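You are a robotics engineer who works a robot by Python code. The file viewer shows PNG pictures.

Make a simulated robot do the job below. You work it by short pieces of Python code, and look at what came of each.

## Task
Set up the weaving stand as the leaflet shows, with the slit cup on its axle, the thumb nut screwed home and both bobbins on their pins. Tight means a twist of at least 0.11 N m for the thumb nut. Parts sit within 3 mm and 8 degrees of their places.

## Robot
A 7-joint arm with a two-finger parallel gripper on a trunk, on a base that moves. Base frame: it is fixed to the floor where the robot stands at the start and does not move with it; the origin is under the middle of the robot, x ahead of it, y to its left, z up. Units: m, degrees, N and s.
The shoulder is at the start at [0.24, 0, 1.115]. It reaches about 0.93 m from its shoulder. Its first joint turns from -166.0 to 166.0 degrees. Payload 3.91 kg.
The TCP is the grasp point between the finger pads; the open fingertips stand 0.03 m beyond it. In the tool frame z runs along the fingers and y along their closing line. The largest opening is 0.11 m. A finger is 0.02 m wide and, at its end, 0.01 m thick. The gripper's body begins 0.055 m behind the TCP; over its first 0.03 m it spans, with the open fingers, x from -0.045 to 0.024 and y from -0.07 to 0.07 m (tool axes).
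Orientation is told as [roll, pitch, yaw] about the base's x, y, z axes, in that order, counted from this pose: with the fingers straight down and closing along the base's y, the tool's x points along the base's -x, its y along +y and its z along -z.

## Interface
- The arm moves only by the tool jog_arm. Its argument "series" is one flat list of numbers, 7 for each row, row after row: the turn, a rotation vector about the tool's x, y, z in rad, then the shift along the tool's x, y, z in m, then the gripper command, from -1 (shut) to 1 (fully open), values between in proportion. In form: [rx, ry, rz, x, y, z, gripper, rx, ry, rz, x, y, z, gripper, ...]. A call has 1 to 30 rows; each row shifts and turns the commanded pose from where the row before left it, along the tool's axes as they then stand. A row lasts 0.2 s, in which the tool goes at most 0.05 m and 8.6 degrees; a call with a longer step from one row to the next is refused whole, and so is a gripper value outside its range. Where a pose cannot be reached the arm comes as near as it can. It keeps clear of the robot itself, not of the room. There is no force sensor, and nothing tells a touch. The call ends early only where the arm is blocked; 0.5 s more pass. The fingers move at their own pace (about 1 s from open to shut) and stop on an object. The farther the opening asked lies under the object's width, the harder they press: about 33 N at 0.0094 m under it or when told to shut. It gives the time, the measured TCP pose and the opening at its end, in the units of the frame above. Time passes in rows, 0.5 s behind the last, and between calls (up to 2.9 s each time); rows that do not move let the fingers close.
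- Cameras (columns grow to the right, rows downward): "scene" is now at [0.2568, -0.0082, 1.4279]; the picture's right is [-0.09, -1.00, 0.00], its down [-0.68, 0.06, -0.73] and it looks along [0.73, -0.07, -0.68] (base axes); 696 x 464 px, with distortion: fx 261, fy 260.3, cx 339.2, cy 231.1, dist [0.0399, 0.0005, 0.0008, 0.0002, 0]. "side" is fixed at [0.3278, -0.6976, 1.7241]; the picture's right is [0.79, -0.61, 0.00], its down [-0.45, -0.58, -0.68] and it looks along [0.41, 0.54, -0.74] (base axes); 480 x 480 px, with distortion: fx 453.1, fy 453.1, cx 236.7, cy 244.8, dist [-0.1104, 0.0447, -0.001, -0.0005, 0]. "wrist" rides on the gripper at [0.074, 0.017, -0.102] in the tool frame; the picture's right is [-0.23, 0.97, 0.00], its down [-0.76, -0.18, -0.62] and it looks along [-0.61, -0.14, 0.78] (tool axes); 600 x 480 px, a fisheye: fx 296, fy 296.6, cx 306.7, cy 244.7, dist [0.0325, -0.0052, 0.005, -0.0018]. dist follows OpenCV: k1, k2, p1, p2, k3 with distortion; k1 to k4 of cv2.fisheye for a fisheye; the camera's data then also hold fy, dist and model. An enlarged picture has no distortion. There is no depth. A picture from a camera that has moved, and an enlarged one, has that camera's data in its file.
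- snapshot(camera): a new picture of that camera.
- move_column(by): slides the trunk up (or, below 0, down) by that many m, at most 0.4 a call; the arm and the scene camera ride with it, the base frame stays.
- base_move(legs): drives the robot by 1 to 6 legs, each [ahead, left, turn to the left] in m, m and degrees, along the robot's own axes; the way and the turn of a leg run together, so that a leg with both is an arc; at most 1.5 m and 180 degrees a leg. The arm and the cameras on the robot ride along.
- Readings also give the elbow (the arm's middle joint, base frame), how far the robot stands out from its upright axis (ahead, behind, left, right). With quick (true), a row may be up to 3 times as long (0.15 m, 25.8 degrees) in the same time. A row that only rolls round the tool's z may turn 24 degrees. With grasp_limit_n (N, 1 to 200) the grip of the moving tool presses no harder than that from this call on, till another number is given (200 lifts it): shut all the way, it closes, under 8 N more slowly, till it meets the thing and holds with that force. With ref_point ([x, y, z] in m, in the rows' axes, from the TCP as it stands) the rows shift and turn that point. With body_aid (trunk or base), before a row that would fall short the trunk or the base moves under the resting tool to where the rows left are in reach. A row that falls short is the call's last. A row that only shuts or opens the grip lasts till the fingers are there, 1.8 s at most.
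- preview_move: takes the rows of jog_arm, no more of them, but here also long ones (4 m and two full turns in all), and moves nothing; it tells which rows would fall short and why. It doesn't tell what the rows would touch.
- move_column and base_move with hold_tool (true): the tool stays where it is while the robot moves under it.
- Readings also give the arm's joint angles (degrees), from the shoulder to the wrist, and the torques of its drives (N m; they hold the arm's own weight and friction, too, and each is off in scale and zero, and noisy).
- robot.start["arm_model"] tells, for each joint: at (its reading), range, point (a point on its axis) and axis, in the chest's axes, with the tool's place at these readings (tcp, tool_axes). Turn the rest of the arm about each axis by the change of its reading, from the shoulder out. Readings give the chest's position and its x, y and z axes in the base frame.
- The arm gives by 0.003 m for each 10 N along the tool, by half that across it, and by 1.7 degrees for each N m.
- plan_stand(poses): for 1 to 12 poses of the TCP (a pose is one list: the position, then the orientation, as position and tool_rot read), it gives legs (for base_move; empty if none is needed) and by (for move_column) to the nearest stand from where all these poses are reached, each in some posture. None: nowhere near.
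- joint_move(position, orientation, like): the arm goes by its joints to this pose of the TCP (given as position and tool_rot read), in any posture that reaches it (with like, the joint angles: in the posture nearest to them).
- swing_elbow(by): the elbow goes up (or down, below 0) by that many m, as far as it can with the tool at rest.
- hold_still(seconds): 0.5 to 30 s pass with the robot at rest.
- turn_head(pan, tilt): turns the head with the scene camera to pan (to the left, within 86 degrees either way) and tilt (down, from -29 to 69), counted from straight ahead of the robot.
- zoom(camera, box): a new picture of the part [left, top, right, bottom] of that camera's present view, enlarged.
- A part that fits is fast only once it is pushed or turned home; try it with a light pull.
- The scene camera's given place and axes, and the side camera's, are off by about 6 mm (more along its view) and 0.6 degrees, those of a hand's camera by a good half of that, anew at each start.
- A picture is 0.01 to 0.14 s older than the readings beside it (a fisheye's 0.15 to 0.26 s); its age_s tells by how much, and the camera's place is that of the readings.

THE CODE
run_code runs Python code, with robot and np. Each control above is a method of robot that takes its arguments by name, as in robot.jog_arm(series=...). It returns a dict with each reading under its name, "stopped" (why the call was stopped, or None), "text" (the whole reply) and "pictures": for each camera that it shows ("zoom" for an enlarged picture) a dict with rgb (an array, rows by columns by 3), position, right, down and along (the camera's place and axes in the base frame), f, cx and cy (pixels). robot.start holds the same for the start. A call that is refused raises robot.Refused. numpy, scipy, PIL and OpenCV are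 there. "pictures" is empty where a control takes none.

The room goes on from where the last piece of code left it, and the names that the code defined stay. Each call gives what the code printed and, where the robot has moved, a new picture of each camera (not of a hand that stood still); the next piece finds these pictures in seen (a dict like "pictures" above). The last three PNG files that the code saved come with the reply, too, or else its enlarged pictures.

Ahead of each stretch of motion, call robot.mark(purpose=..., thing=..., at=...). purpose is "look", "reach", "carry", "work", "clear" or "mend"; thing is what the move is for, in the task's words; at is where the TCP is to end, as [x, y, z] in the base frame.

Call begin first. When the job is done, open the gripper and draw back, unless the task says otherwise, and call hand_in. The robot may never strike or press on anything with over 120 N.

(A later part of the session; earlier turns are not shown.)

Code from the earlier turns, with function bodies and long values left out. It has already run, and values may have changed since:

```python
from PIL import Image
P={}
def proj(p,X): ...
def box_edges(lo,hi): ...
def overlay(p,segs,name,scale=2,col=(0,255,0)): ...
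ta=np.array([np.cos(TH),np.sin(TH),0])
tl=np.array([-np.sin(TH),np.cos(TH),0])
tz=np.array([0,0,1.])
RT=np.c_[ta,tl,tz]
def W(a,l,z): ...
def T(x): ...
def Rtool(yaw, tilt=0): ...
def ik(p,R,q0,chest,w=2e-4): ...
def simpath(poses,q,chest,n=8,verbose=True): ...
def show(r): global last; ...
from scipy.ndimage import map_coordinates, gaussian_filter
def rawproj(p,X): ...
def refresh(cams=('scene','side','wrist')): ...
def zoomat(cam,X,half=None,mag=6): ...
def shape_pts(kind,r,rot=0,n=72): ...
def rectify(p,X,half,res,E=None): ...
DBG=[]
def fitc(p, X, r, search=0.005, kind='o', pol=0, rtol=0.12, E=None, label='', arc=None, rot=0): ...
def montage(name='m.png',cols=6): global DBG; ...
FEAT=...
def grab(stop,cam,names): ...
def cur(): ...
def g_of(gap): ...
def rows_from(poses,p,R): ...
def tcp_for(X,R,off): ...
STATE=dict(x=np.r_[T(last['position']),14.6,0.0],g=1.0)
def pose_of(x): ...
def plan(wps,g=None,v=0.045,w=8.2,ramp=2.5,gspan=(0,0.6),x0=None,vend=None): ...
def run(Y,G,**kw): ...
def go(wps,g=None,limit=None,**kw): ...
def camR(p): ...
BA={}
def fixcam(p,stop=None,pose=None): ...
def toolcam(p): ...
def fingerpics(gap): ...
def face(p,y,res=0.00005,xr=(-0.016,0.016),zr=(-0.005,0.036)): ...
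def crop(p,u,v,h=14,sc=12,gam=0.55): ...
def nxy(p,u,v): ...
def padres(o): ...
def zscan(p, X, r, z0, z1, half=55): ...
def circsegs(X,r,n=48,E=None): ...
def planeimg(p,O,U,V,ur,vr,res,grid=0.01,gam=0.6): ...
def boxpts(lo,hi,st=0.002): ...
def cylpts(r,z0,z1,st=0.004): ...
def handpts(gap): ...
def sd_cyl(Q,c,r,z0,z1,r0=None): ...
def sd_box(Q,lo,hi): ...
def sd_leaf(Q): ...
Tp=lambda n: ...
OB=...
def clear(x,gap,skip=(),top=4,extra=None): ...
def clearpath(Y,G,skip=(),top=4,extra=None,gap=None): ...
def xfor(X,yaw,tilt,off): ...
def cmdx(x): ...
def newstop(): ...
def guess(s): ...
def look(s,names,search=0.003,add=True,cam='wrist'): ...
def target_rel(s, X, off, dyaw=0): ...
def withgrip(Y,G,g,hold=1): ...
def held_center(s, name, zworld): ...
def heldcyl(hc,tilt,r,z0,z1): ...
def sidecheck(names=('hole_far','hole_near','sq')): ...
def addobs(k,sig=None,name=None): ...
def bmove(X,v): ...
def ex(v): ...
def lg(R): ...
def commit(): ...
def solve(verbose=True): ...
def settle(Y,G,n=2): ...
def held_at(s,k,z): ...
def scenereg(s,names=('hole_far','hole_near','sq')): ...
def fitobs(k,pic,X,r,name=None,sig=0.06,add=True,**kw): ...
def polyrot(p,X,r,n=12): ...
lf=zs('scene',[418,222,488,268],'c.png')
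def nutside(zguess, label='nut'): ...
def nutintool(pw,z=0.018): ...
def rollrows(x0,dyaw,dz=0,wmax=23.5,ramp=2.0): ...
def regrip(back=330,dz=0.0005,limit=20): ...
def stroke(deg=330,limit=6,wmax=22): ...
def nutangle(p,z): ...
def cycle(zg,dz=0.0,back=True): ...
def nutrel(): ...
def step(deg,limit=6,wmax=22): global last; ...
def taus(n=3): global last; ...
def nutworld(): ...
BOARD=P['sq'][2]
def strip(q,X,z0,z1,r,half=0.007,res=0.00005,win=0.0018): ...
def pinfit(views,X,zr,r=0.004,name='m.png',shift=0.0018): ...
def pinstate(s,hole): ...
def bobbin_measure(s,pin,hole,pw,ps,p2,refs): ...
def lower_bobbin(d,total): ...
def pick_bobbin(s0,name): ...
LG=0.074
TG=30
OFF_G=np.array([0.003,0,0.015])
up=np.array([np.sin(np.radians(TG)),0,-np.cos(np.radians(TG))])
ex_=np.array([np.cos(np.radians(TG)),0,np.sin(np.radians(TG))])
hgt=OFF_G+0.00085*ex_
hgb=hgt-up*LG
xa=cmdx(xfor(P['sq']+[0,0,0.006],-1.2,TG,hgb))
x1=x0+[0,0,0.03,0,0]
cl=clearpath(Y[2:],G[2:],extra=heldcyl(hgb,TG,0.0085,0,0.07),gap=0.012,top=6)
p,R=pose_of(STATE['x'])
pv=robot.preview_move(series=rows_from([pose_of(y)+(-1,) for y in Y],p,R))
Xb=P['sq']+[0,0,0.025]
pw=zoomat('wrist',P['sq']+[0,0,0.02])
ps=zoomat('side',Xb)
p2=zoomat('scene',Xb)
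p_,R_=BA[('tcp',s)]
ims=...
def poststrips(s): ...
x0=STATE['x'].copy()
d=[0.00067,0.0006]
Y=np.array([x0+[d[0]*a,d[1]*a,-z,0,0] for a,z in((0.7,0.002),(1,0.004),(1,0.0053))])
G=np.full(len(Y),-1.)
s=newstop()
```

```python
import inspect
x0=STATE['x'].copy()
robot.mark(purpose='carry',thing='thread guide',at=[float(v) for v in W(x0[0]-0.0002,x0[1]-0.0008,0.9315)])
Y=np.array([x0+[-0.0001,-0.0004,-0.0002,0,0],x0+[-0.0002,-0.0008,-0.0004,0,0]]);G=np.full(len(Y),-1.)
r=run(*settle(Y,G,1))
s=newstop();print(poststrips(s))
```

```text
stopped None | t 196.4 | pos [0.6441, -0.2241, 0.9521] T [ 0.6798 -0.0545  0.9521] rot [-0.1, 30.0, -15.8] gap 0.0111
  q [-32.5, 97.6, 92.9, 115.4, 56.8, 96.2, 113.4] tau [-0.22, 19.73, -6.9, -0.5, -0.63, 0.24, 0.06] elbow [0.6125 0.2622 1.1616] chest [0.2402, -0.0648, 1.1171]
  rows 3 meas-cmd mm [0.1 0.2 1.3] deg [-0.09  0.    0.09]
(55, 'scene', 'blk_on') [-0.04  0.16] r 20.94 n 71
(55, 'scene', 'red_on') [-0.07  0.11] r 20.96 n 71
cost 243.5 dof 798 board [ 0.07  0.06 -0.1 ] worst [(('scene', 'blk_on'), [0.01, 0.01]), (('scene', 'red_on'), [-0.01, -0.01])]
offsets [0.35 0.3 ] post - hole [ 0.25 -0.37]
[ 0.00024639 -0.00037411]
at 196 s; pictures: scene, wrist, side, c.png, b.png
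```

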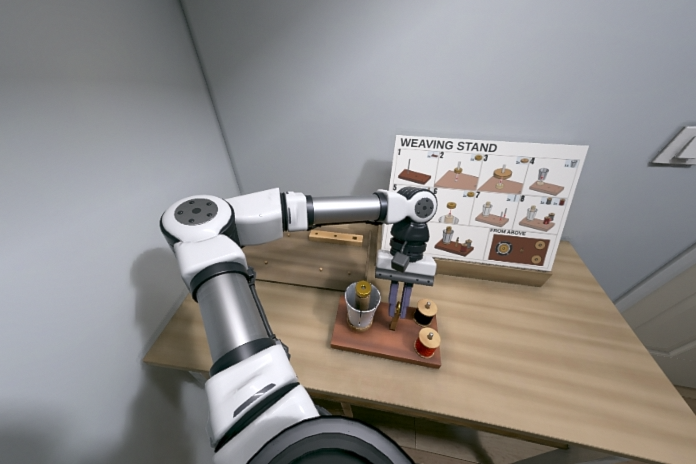

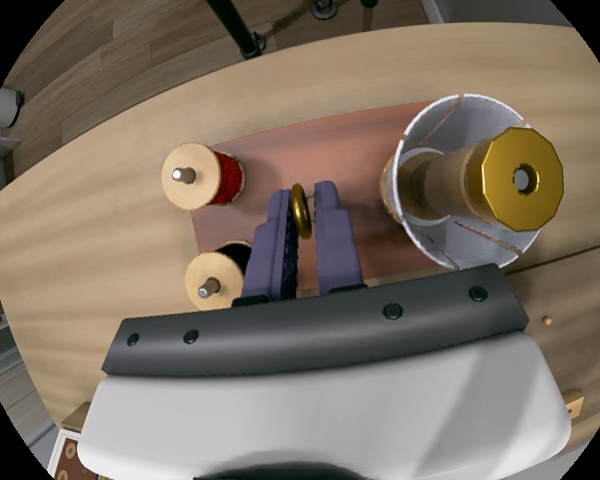

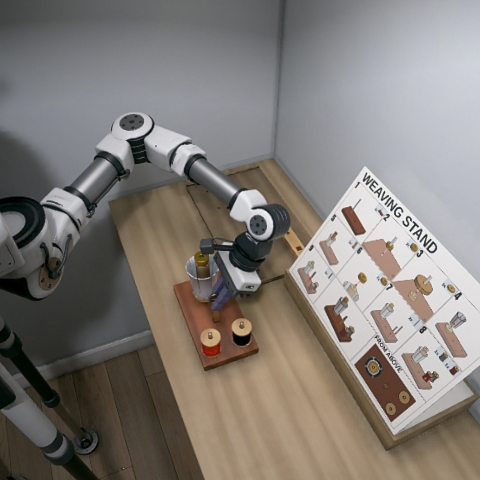

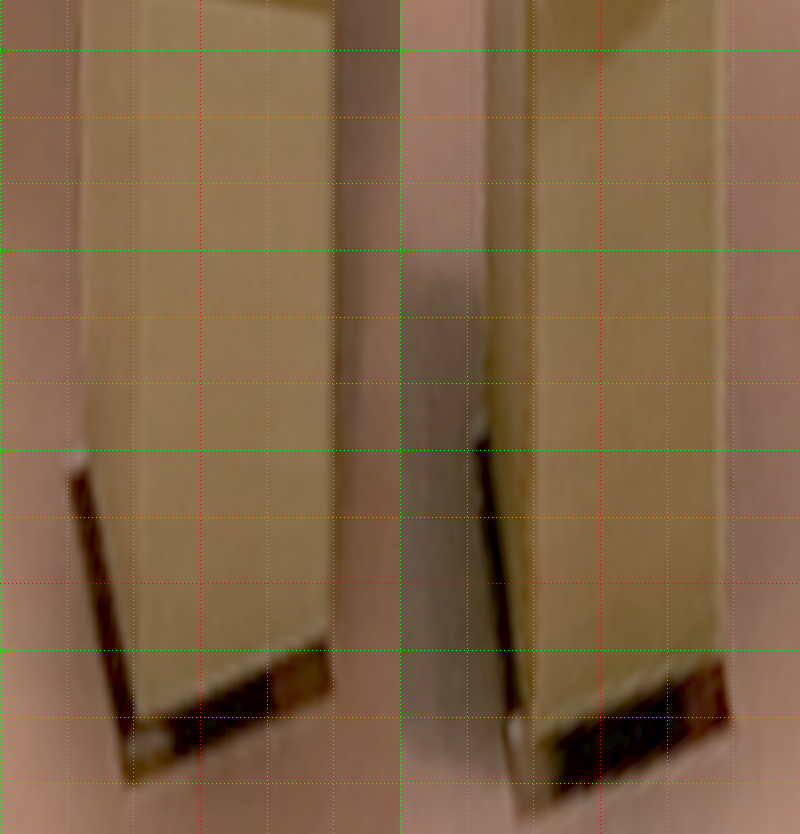

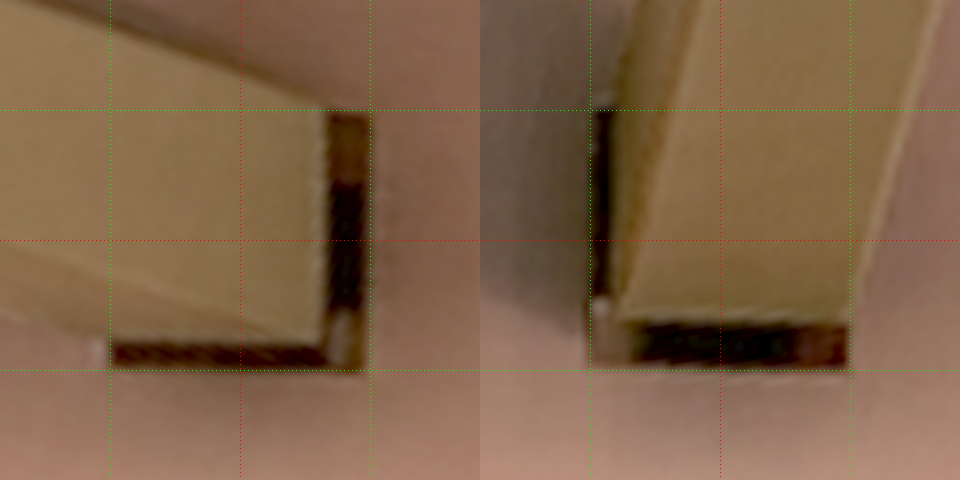

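```python
x0=STATE['x'].copy()
Y=np.array([x0+[-0.0001,0,-z,0,0] for z in (0.001,0.0025,0.004,0.006,0.008)]);G=np.full(len(Y),-1.)
r=run(Y,G)
s=newstop();print(poststrips(s))
```

```text
stopped None | t 197.8 | pos [0.6441, -0.2249, 0.9439] T [ 0.68   -0.0553  0.9439] rot [-0.1, 30.0, -15.8] gap 0.0111
  q [-32.4, 97.0, 93.7, 115.5, 57.8, 95.7, 113.5] tau [-0.05, 19.38, -6.47, -0.6, -0.52, 0.11, 0.08] elbow [0.6138 0.2625 1.1575] chest [0.2402, -0.0647, 1.1171]
  rows 5 meas-cmd mm [ 0.4 -0.6  1.1] deg [-0.09  0.    0.09]
(56, 'scene', 'blk_on') [-0.05  0.19] r 20.94 n 69
(56, 'scene', 'red_on') [-0.07  0.18] r 20.95 n 72
cost 245.1 dof 802 board [ 0.07  0.06 -0.1 ] worst [(('scene', 'blk_on'), [0.0, 0.01]), (('scene', 'red_on'), [-0.0, -0.01])]
offsets [0.05 0.35] post - hole [-0.06 -0.35]
[-5.99501260e-05 -3.46060249e-04]
at 198 s; pictures: scene, wrist, side, c.png, b.png
```

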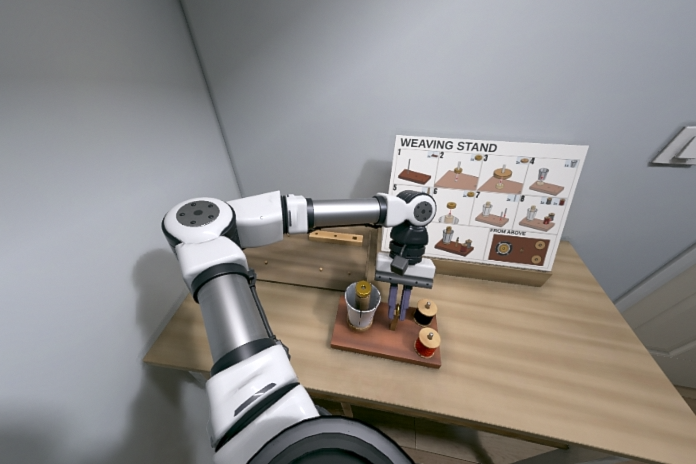

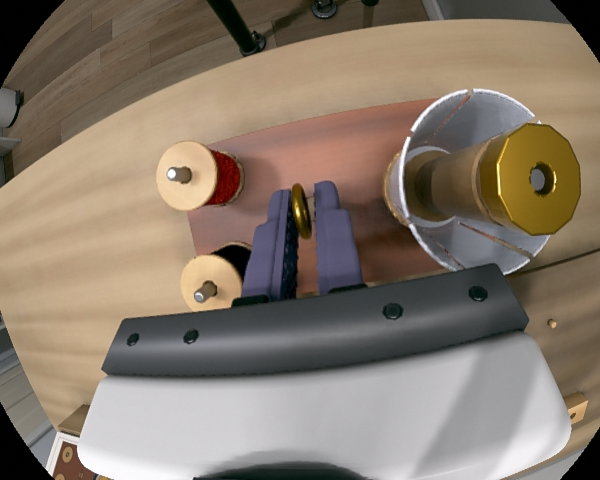

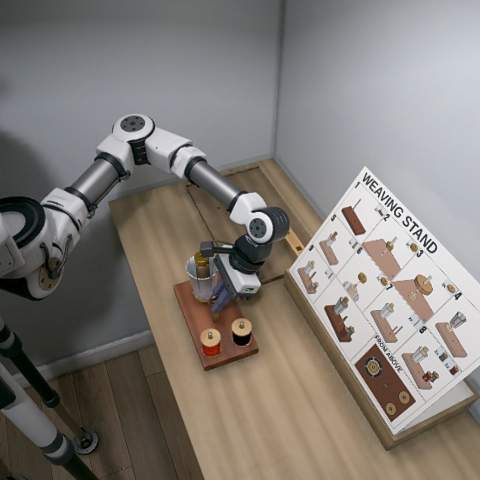

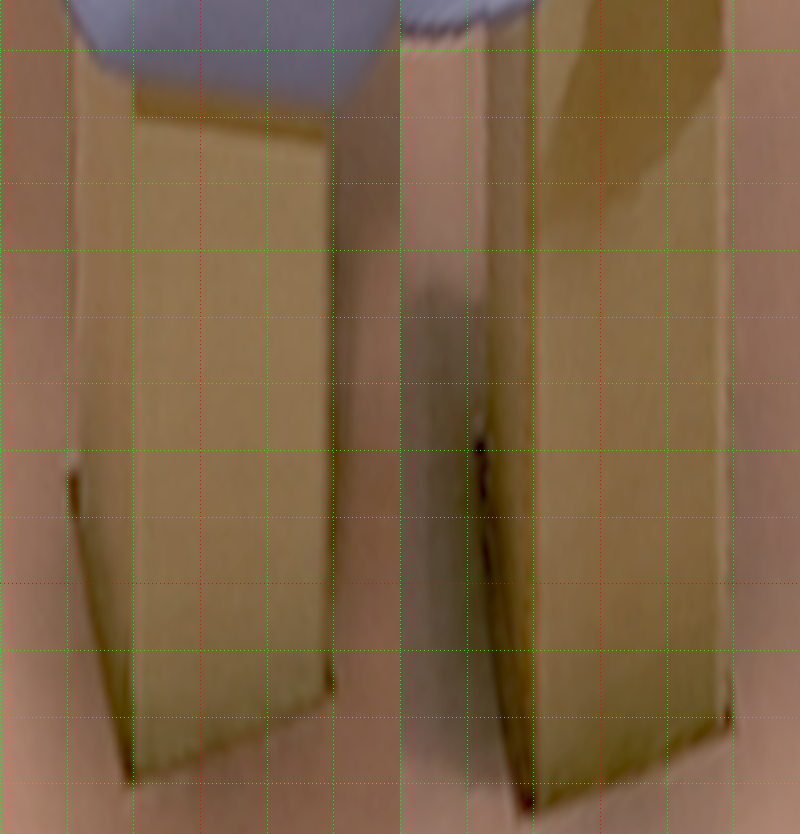

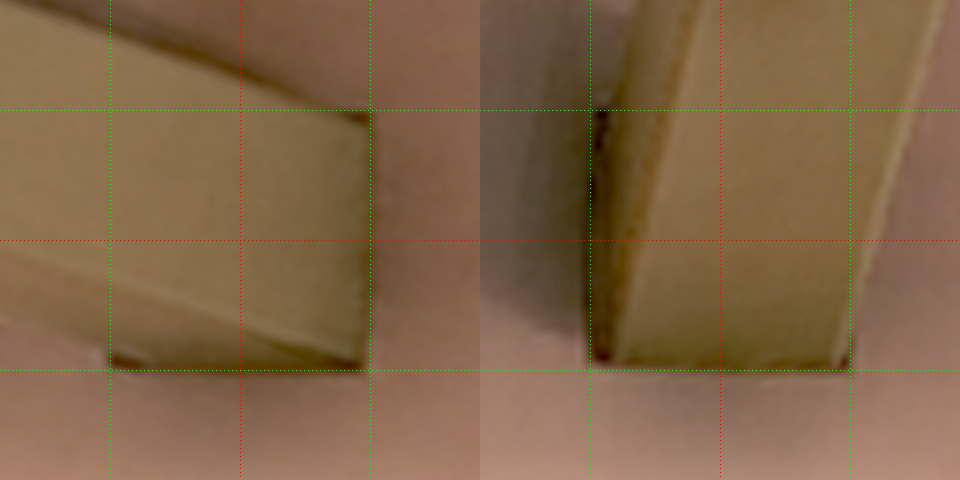

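```python
x0=STATE['x'].copy()
for z in (0.936,0.9315,0.929):
    x=x0.copy();x[2]=z;print(z,clear(x,0.0111),clear(x,0.022))
print(hgt,hgb)
pm,Rm=cur();print('post bottom over board',(pm+Rm@hgb)[2]-BOARD)
```

```text
0.936 [(7.8, 'body', 'nut2'), (12.5, 'body', 'sleeve2'), (13.0, 'body', 'cup'), (19.2, 'fingers', 'cup')] [(7.8, 'body', 'nut2'), (12.5, 'body', 'sleeve2'), (13.0, 'body', 'cup'), (14.4, 'fingers', 'cup')]
0.9315 [(7.8, 'body', 'nut2'), (9.1, 'body', 'cup'), (9.9, 'body', 'sleeve2'), (18.5, 'fingers', 'cup')] [(7.8, 'body', 'nut2'), (9.1, 'body', 'cup'), (9.9, 'body', 'sleeve2'), (13.5, 'fingers', 'cup')]
0.929 [(7.2, 'body', 'cup'), (7.8, 'body', 'nut2'), (9.1, 'body', 'sleeve2'), (18.7, 'fingers', 'cup')] [(7.2, 'body', 'cup'), (7.8, 'body', 'nut2'), (9.1, 'body', 'sleeve2'), (13.7, 'fingers', 'cup')]
[0.00373612 0.         0.015425  ] [-0.03326388  0.          0.07951088]
post bottom over board -0.007553327232895146
at 198 s; pictures: none, as the robot has not moved
```

```python
x0=STATE['x'].copy()
Y=np.array([x0+[0,0.0002,-z,0,0] for z in (0.002,0.005,0.008,0.0105,0.0125,0.014,0.015)]);G=np.full(len(Y),-1.)
r=run(Y,G)
pm,Rm=cur();print('post bottom over board',(pm+Rm@hgb)[2]-BOARD)
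```

```text
stopped None | t 199.4 | pos [0.6449, -0.2239, 0.9337] T [ 0.6805 -0.0541  0.9337] rot [-0.1, 30.0, -15.9] gap 0.0111
  q [-32.1, 96.1, 94.9, 115.2, 59.0, 95.2, 113.7] tau [0.04, 16.7, -4.1, -0.81, 0.51, -0.34, 0.08] elbow [0.6123 0.2578 1.1498] chest [0.2397, -0.0645, 1.1173]
  rows 7 meas-cmd mm [0.9 0.4 5.9] deg [-0.09  0.   -0.01]
post bottom over board -0.017753327232895133
at 199 s; pictures: scene, wrist, side
```

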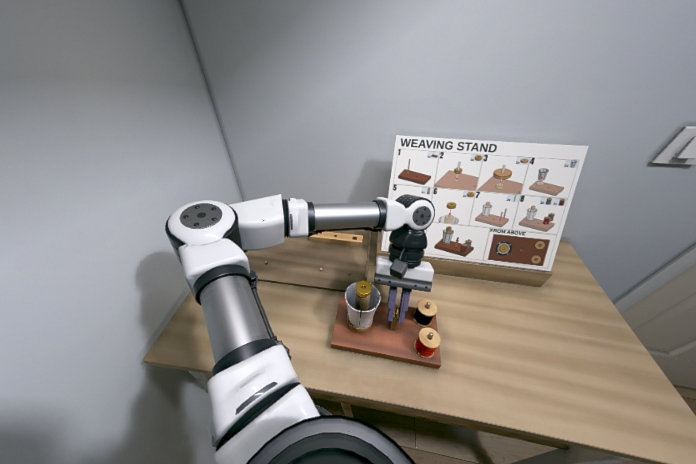

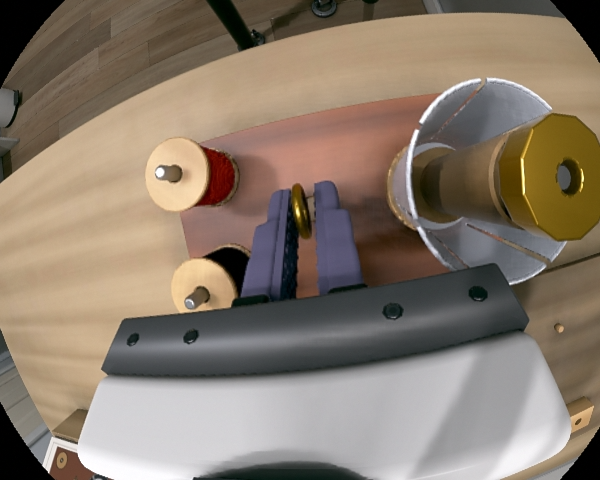

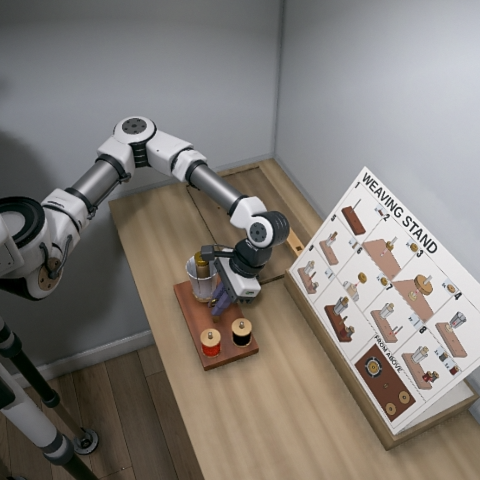

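```python
s=newstop();print(poststrips(s))
a=robot.zoom(camera='side',box=[165,220,285,340])['pictures']['zoom']['rgb']
b=robot.zoom(camera='scene',box=[330,245,450,365])['pictures']['zoom']['rgb']
print(a.shape,b.shape)
Image.fromarray(np.hstack([np.array(Image.fromarray(a).resize((720,720))),np.array(Image.fromarray(b).resize((720,720)))])).save('a.png')
```

```text
(57, 'scene', 'blk_on') [-0.09  0.13] r 20.94 n 71
(57, 'scene', 'red_on') [-0.1   0.08] r 20.98 n 72
cost 255.5 dof 806 board [ 0.07  0.06 -0.1 ] worst [(('scene', 'blk_on'), [0.02, 0.01]), (('scene', 'red_on'), [-0.01, -0.01])]
offsets [0.15 0.2 ] post - hole [ 0.08 -0.23]
[ 8.34729677e-05 -2.28361440e-04]
(480, 480, 3) (460, 696, 3)
at 199 s; pictures: c.png, b.png, a.png
```

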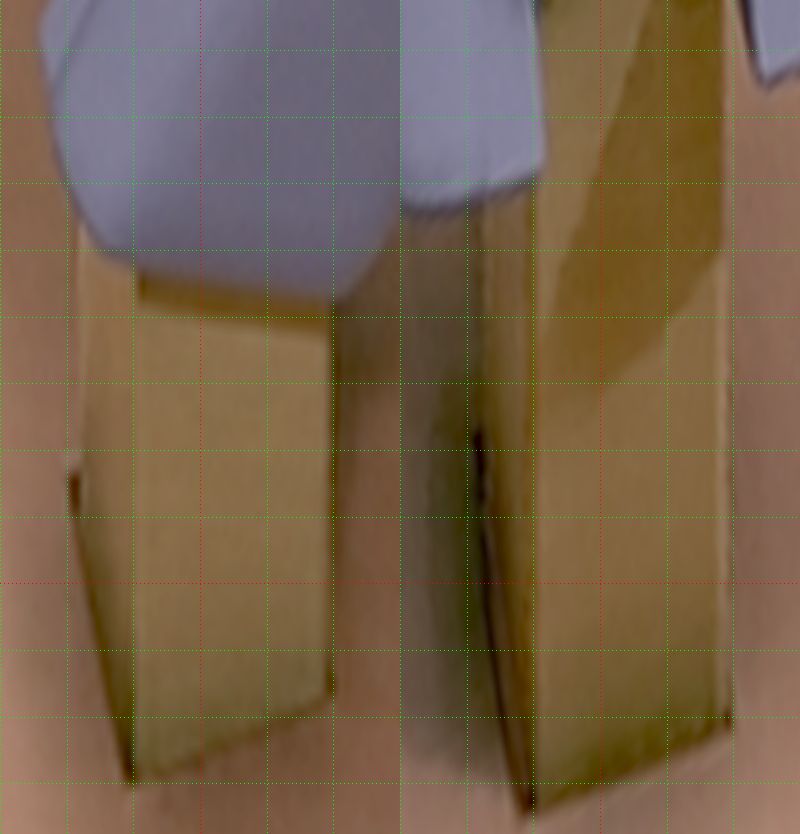

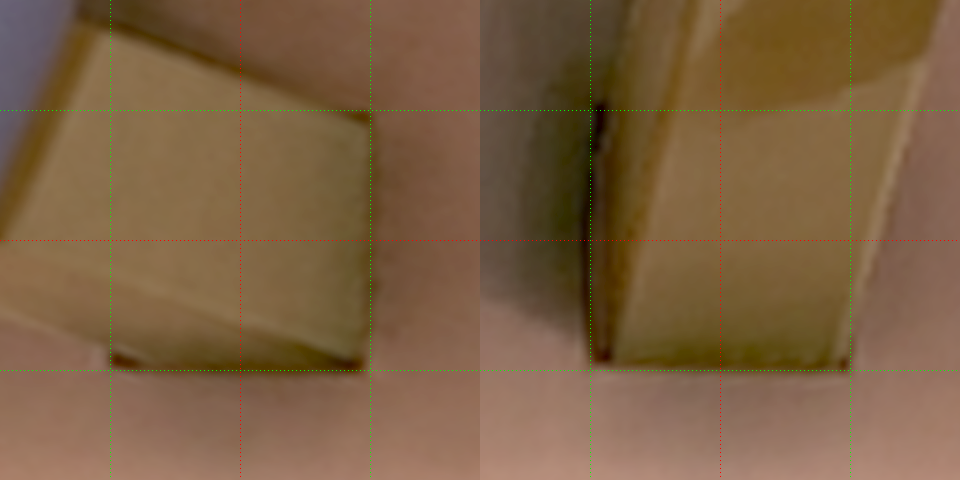

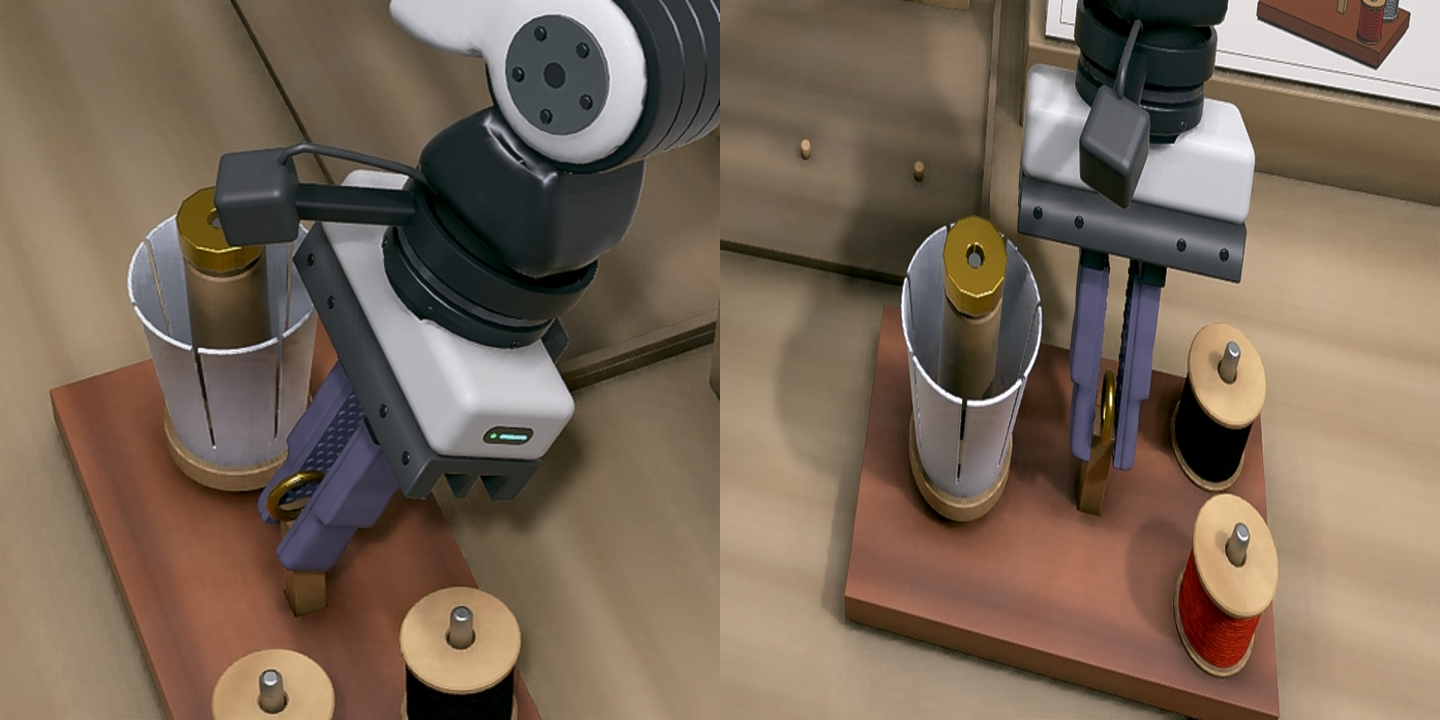

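```python
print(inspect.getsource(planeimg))
Xb=P['sq']+[0,0,0.04];ps=fixcam(zoomat('side',Xb));p2=fixcam(zoomat('scene',Xb),s)
O=P['sq']-ta*0.006
ims=[planeimg(q,O,-tl,-tz,(-0.016,0.016),(-0.085,0.005),0.0001,grid=0.005,gam=0.7) for q in (ps,p2)]
ims+= [planeimg(q,P['sq'],ta,-tz,(-0.02,0.02),(-0.085,0.005),0.0001,grid=0.005,gam=0.7) for q in (ps,)]
Image.fromarray(np.hstack(ims)).save('a.png')
print([k for k in P]);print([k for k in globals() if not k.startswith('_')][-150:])
```

```text
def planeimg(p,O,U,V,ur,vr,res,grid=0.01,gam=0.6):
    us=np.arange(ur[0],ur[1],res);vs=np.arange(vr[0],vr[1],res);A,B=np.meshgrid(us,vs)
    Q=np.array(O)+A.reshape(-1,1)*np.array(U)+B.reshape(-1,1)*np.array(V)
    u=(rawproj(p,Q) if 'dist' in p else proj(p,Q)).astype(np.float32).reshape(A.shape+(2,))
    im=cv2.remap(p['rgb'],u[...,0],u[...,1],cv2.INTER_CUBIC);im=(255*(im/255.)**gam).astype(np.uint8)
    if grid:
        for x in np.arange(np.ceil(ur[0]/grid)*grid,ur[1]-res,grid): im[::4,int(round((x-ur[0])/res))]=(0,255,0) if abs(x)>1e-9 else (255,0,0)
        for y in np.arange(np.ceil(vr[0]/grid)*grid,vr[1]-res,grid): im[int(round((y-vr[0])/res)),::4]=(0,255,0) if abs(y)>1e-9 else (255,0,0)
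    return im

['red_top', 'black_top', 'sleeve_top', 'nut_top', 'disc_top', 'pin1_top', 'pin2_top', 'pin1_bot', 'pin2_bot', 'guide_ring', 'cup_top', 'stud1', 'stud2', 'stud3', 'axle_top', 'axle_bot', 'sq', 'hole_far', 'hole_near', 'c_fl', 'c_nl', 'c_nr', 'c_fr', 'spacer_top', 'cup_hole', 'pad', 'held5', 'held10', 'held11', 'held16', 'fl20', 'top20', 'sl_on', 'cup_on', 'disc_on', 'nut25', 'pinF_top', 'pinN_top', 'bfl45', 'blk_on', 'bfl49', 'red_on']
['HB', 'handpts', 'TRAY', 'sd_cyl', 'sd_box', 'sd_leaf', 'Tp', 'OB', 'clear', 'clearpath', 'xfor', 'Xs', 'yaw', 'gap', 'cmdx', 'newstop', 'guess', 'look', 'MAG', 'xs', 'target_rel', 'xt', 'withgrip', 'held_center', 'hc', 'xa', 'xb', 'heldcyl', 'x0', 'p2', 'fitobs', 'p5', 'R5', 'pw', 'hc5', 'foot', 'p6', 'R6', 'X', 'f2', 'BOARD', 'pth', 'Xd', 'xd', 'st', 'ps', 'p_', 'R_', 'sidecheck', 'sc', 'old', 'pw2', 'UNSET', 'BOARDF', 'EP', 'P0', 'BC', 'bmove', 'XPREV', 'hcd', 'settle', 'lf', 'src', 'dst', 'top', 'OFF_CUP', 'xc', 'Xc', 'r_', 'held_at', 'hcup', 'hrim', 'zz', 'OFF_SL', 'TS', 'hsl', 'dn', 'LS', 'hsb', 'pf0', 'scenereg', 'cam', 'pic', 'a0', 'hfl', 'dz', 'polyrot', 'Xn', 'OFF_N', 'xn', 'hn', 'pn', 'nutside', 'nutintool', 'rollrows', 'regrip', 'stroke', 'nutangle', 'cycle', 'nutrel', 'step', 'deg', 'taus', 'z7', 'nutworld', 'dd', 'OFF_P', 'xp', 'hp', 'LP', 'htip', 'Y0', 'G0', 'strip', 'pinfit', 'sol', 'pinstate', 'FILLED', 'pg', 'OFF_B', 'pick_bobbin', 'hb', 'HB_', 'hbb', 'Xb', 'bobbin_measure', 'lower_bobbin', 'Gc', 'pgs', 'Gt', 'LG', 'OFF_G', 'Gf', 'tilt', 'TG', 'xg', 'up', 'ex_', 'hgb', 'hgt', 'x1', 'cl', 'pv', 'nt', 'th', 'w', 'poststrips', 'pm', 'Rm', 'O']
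at 199 s; pictures: a.png
```

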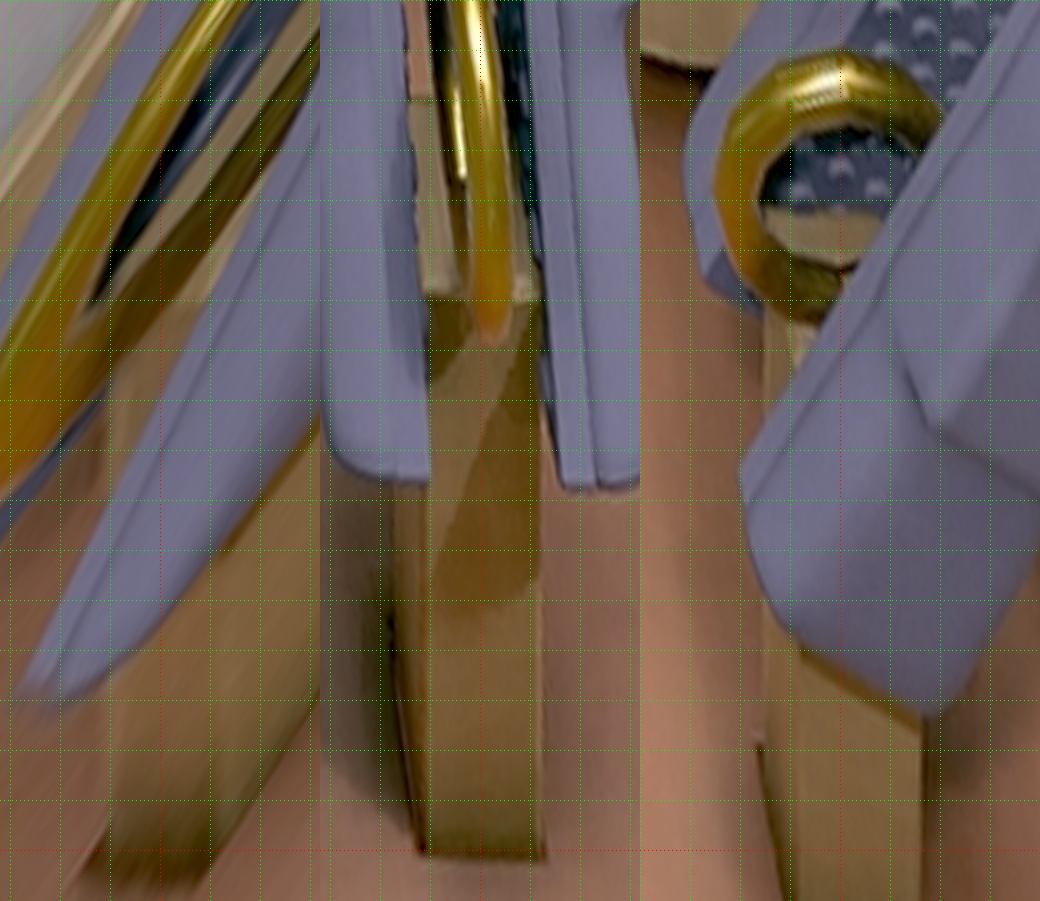

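```python
a=robot.zoom(camera='side',box=[290,250,390,350])['pictures']['zoom']['rgb']
b=robot.zoom(camera='scene',box=[430,195,560,281])['pictures']['zoom']['rgb']
Image.fromarray(a).resize((960,960),Image.BICUBIC).save('a.png')
Image.fromarray(b).resize((1392,920),Image.BICUBIC).save('b.png')
print(type(lf), getattr(lf,'shape',None))
import os;print(os.listdir('.'))
```

```text
<class 'dict'> None
['l1.png', 'now.json', '.link', 'tray.png', 'm2.png', 'a2.png', 'leaf.png', 'l2.png', '.new', 'l6.png', 'a.png', 'l3.png', '.mark', 'c2.png', 'c.png', '.shown', 'b2.png', 'printed.txt', 'l4.png', 'tray_side.png', 'pics', 'l5.png', 'm.png', 'b.png']
at 199 s; pictures: a.png, b.png
```

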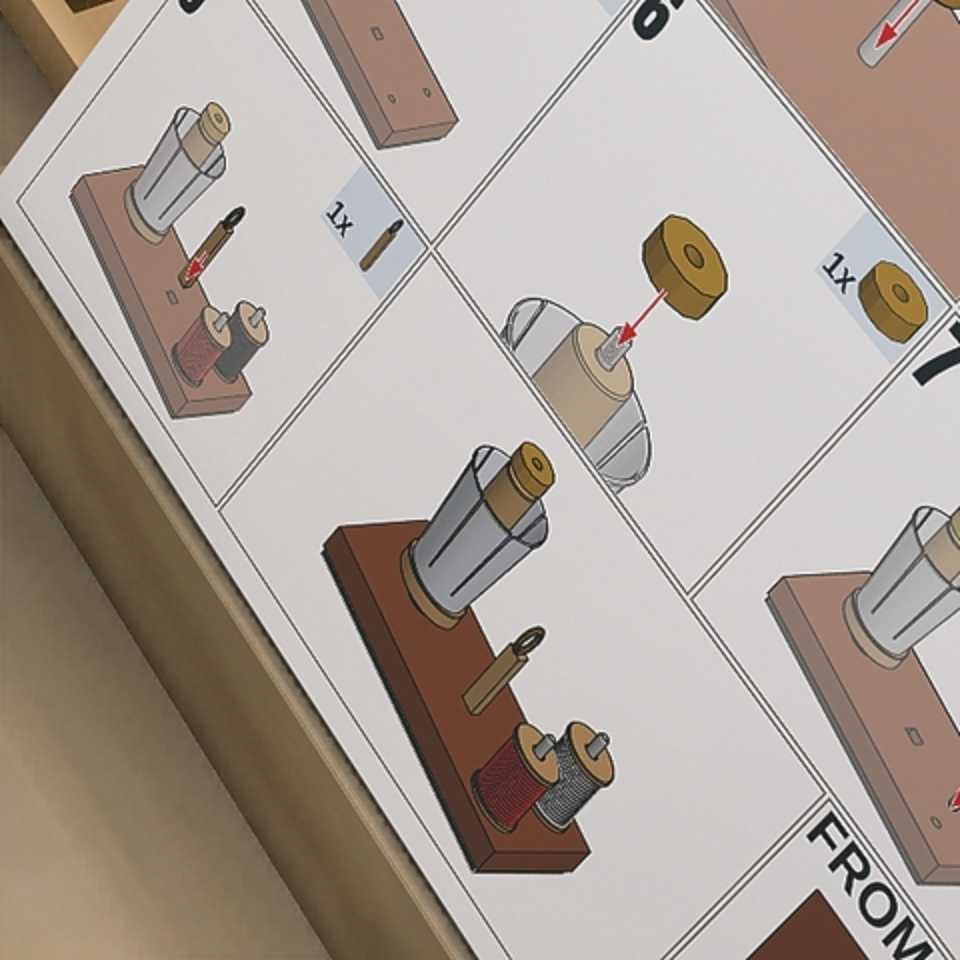

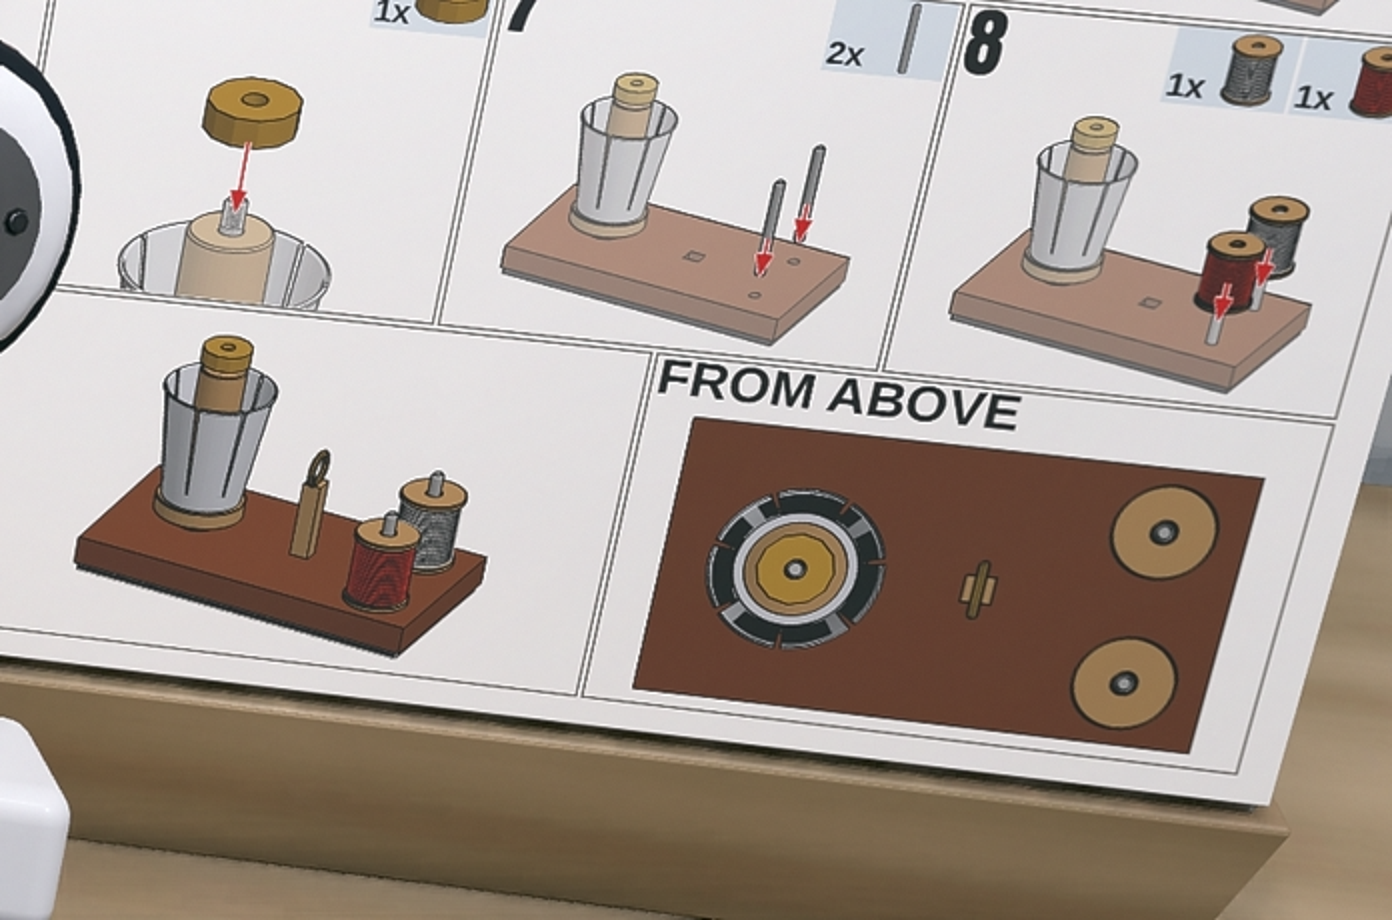

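```python
z=robot.zoom(camera='scene',box=[420,214,500,267])['pictures']['zoom']
im=Image.fromarray(z['rgb']).resize((696*2,z['rgb'].shape[0]*2),Image.BICUBIC);im=np.array(im)
for x in range(0,im.shape[1],100): im[::5,x]=(0,255,0)
for y in range(0,im.shape[0],100): im[y,::5]=(0,255,0)
Image.fromarray(im).save('a.png')
for k in ['c_fl','c_nl','c_nr','c_fr','axle_top','sq','hole_far','hole_near','blk_on','red_on','nut25','sl_on','cup_on']: print(k,np.round((T(P[k])-T(P['sq']))*1e3,1))
```

```text
c_fl [ 66.4 131.2  -8.6]
c_nl [-58.8 133.1  -7.1]
c_nr [-62.9 -97.8  -7.7]
c_fr [  61.4 -100.3   -8.1]
axle_top [  1.8  75.  133.3]
sq [0. 0. 0.]
hole_far [ 32.5 -67.8   0.1]
hole_near [-35.5 -66.2   0. ]
blk_on [ 33.2 -68.2  51.5]
red_on [-35.5 -66.7  51.3]
nut25 [  1.1  74.3 153.4]
sl_on [  1.9  74.5 119.2]
cup_on [  2.4  74.6 104.9]
at 199 s; pictures: a.png
```

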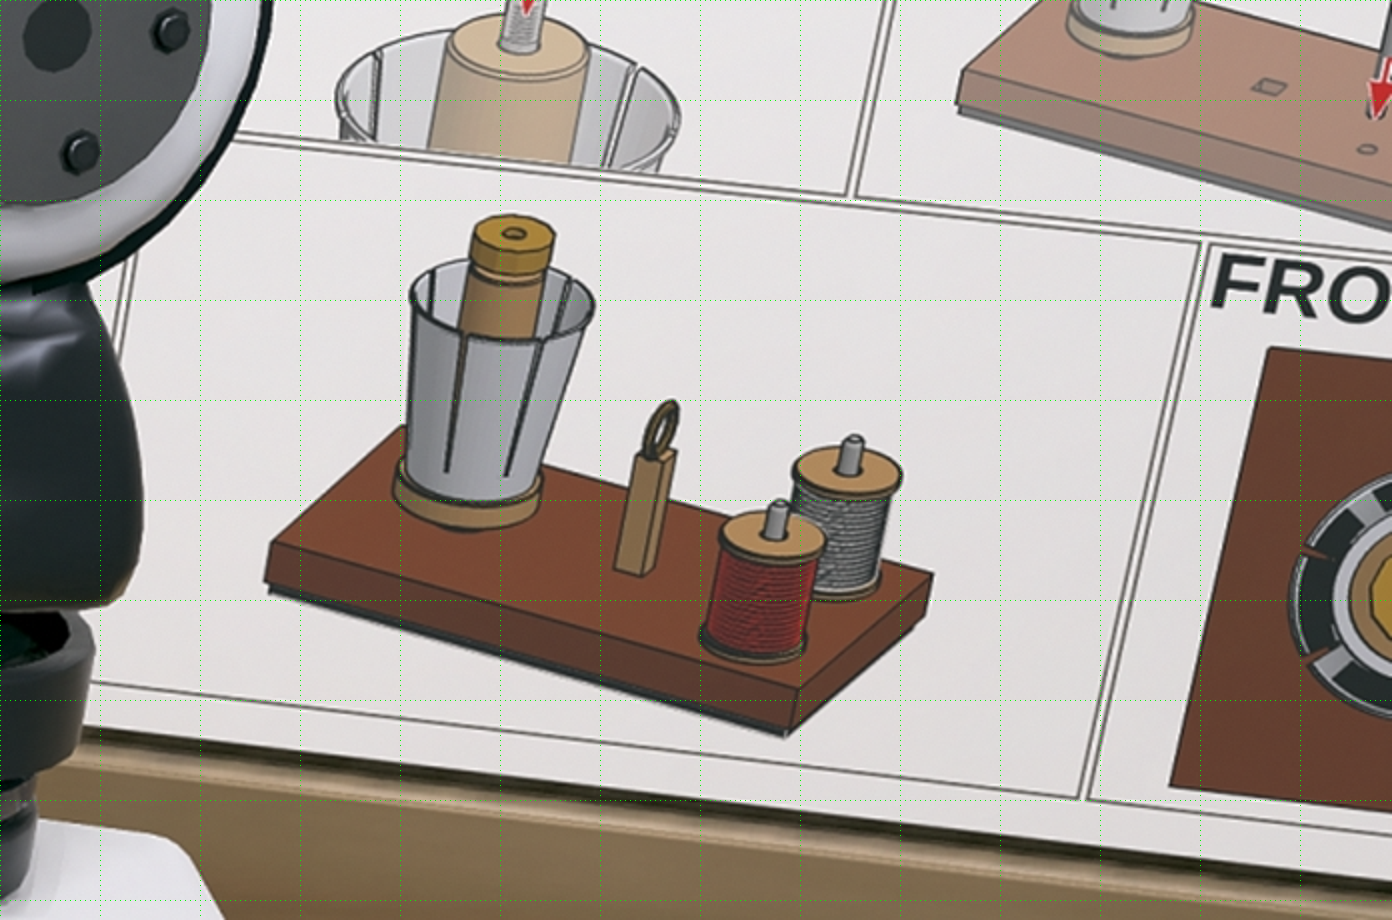

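```python
from scipy.optimize import least_squares
def res(v,ret=False):
    M=np.r_[v[:11],1].reshape(3,4);hw,l0,l1,h,hn=v[11:]
    pts=[((hw,l0,0),(402,425)),((-hw,l0,0),(272,542)),((-hw,l1,0),(798,689)),((hw,l1,0),(933,574)),
     ((34,-67,51.4),(847,471)),((-34,-67,51.4),(772,536)),((34,-67,66.6),(854,439)),((-34,-67,66.6),(781,504)),
     ((0,75,hn),(513,233)),((0,75,104.9),(502,299)),
     ((-6,-6,0),(642,576)),((-6,6,0),(614,569)),((6,-6,0),(655,565)),((-6,-6,h),(661,462)),((-6,6,h),(636,456)),((6,-6,h),(676,449))]
    X=np.array([p[0]+(1,) for p in pts],float);X[:,:3]/=100;u=X@M.T;u=u[:,:2]/u[:,2:]*100
    return (u-np.array([p[1] for p in pts])).ravel()
v0=np.r_[1,-2.3,0.3,6.4,-0.9,-0.6,-2,5.6,0,0,0,60,130,-97,56,138]
o=least_squares(res,v0);print(np.round(o.x[11:],1),np.round(o.fun,1))
```

```text
[  61.9  130.2 -100.3   55.   135.7] [-0.1  0.3  0.2 -0.4  0.1  0.5 -0.  -0.6  0.3 -0.   0.9 -0.3 -0.2 -0.1
 -1.8 -0.   0.1  0.  -0.6 -0.  -0.5  0.4  0.  -0.3 -0.6  0.2  2.4  0.2
 -0.4 -1.5  0.3  1.8]
at 199 s; pictures: none, as the robot has not moved
```

```python
print(list(OB))
x0=STATE['x'].copy();xr=x0.copy();xr[2]=0.9328;xr[0]+=0.0003
xe=np.array([0.715,-0.085,1.13,xr[3],25.])
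x1=xr+[0.006,0,0.045,0,0]
sv=STATE['x'].copy(),STATE['g']
STATE['x']=xr.copy();STATE['g']=g_of(0.022)
Y,G=plan([x1,xe],g_of(0.022),v=0.035)
STATE['x'],STATE['g']=sv
G=np.array([g_of(0.022) if y[2]<1.06 else 1.0 for y in Y])
print(np.round(Y,4),np.round(G,2));print(clearpath(Y,G))
```

```text
['rim', 'holder', 'wall', 'leaflet', 'axle', 'board', 'tray', 'studs', 'stack', 'cup', 'sleeve2', 'nut2', 'pinF', 'pinN', 'blk2', 'red2']
[[ 0.6812 -0.0545  0.9435 -1.2383 30.    ]
 [ 0.6843 -0.0545  0.9674 -1.2383 30.    ]
 [ 0.6895 -0.0553  1.0006 -1.2383 29.8703]
 [ 0.695  -0.059   1.0335 -1.2383 29.2533]
 [ 0.7011 -0.0655  1.0659 -1.2383 28.1973]
 [ 0.7076 -0.0741  1.0976 -1.2383 26.7798]
 [ 0.7127 -0.0815  1.1201 -1.2383 25.5764]
 [ 0.715  -0.085   1.13   -1.2383 25.    ]] [-0.6 -0.6 -0.6 -0.6  1.   1.   1.   1. ]
[(8.8, 'body', 'nut2'), (12.4, 'fingers', 'cup'), (18.9, 'body', 'sleeve2'), (20.1, 'body', 'cup')]
at 199 s; pictures: none, as the robot has not moved
```

```python
robot.mark(purpose='clear',thing='thread guide',at=[float(v) for v in W(*xe[:3])])
Ya=np.array([(x0+xr)/2,xr,xr]);Ga=np.array([-1,-1,g_of(0.022)])
r=run(Ya,Ga)
print('gap',r['opening'] if 'opening' in r else None)
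gap_now=[v for k,v in r.items() if k in('opening','gap','gripper_opening','width')]
print(gap_now)
if not r['stopped'] and gap_now and gap_now[0]>0.018:
    r=run(Y,G)
```

```text
stopped None | t 200.5 | pos [0.6441, -0.225, 0.9344] T [ 0.68   -0.0554  0.9344] rot [0.0, 30.0, -15.9] gap 0.0221
  q [-32.2, 96.2, 94.7, 115.3, 58.8, 95.3, 113.7] tau [-0.84, 20.75, -6.99, -0.43, -0.55, 0.17, 0.01] elbow [0.6167 0.2618 1.1531] chest [0.2402, -0.0647, 1.117]
  rows 3 meas-cmd mm [ 0.2 -0.9  1.6] deg [ 0.   -0.   -0.06]
gap None
[]
at 201 s; pictures: scene, wrist, side
```

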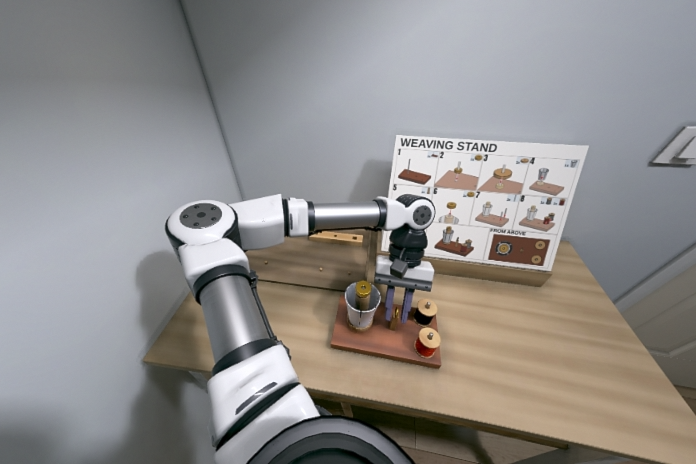

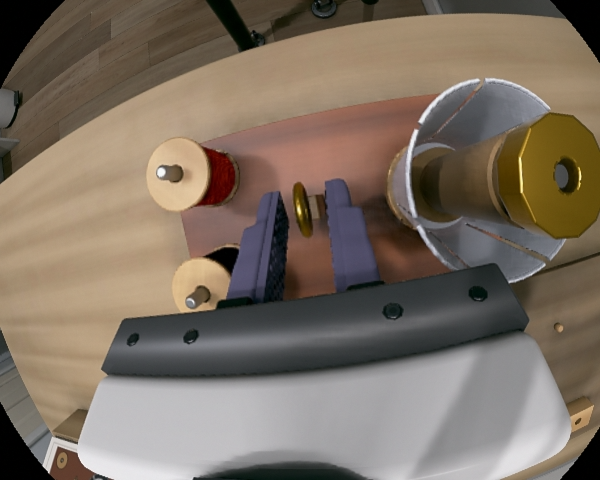

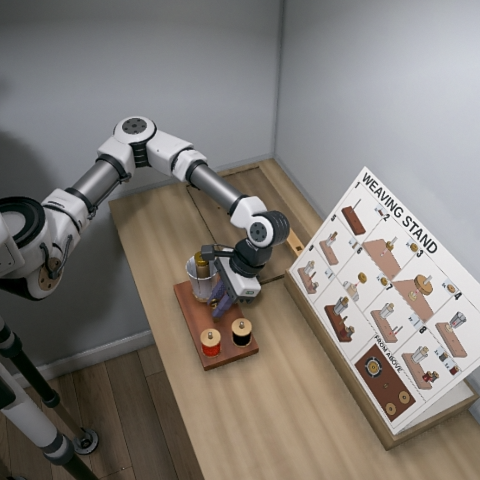

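```python
r=run(Y,G)
s=newstop()
Xb=P['sq']+[0,0,0.05]
a=robot.zoom(camera='side',box=[160,245,285,370])['pictures']['zoom']['rgb']
b=robot.zoom(camera='scene',box=[312,270,462,370])['pictures']['zoom']['rgb']
Image.fromarray(a).resize((960,960),Image.BICUBIC).save('a.png')
Image.fromarray(b).resize((1392,int(b.shape[0]*2)),Image.BICUBIC).save('b.png')
```

```text
stopped None | t 202.7 | pos [0.67, -0.2618, 1.1305] T [ 0.7144 -0.0845  1.1305] rot [0.3, 25.0, -15.7] gap 0.11
  q [-26.9, 112.2, 77.1, 101.3, 42.4, 108.2, 112.0] tau [-0.69, 19.14, -6.39, -2.39, -0.52, 0.04, 0.0] elbow [0.6185 0.2175 1.2586] chest [0.24, -0.065, 1.1139]
  rows 8 meas-cmd mm [-0.6  0.5  0.5] deg [ 0.27 -0.01  0.01]
at 203 s; pictures: scene, wrist, side, a.png, b.png
```

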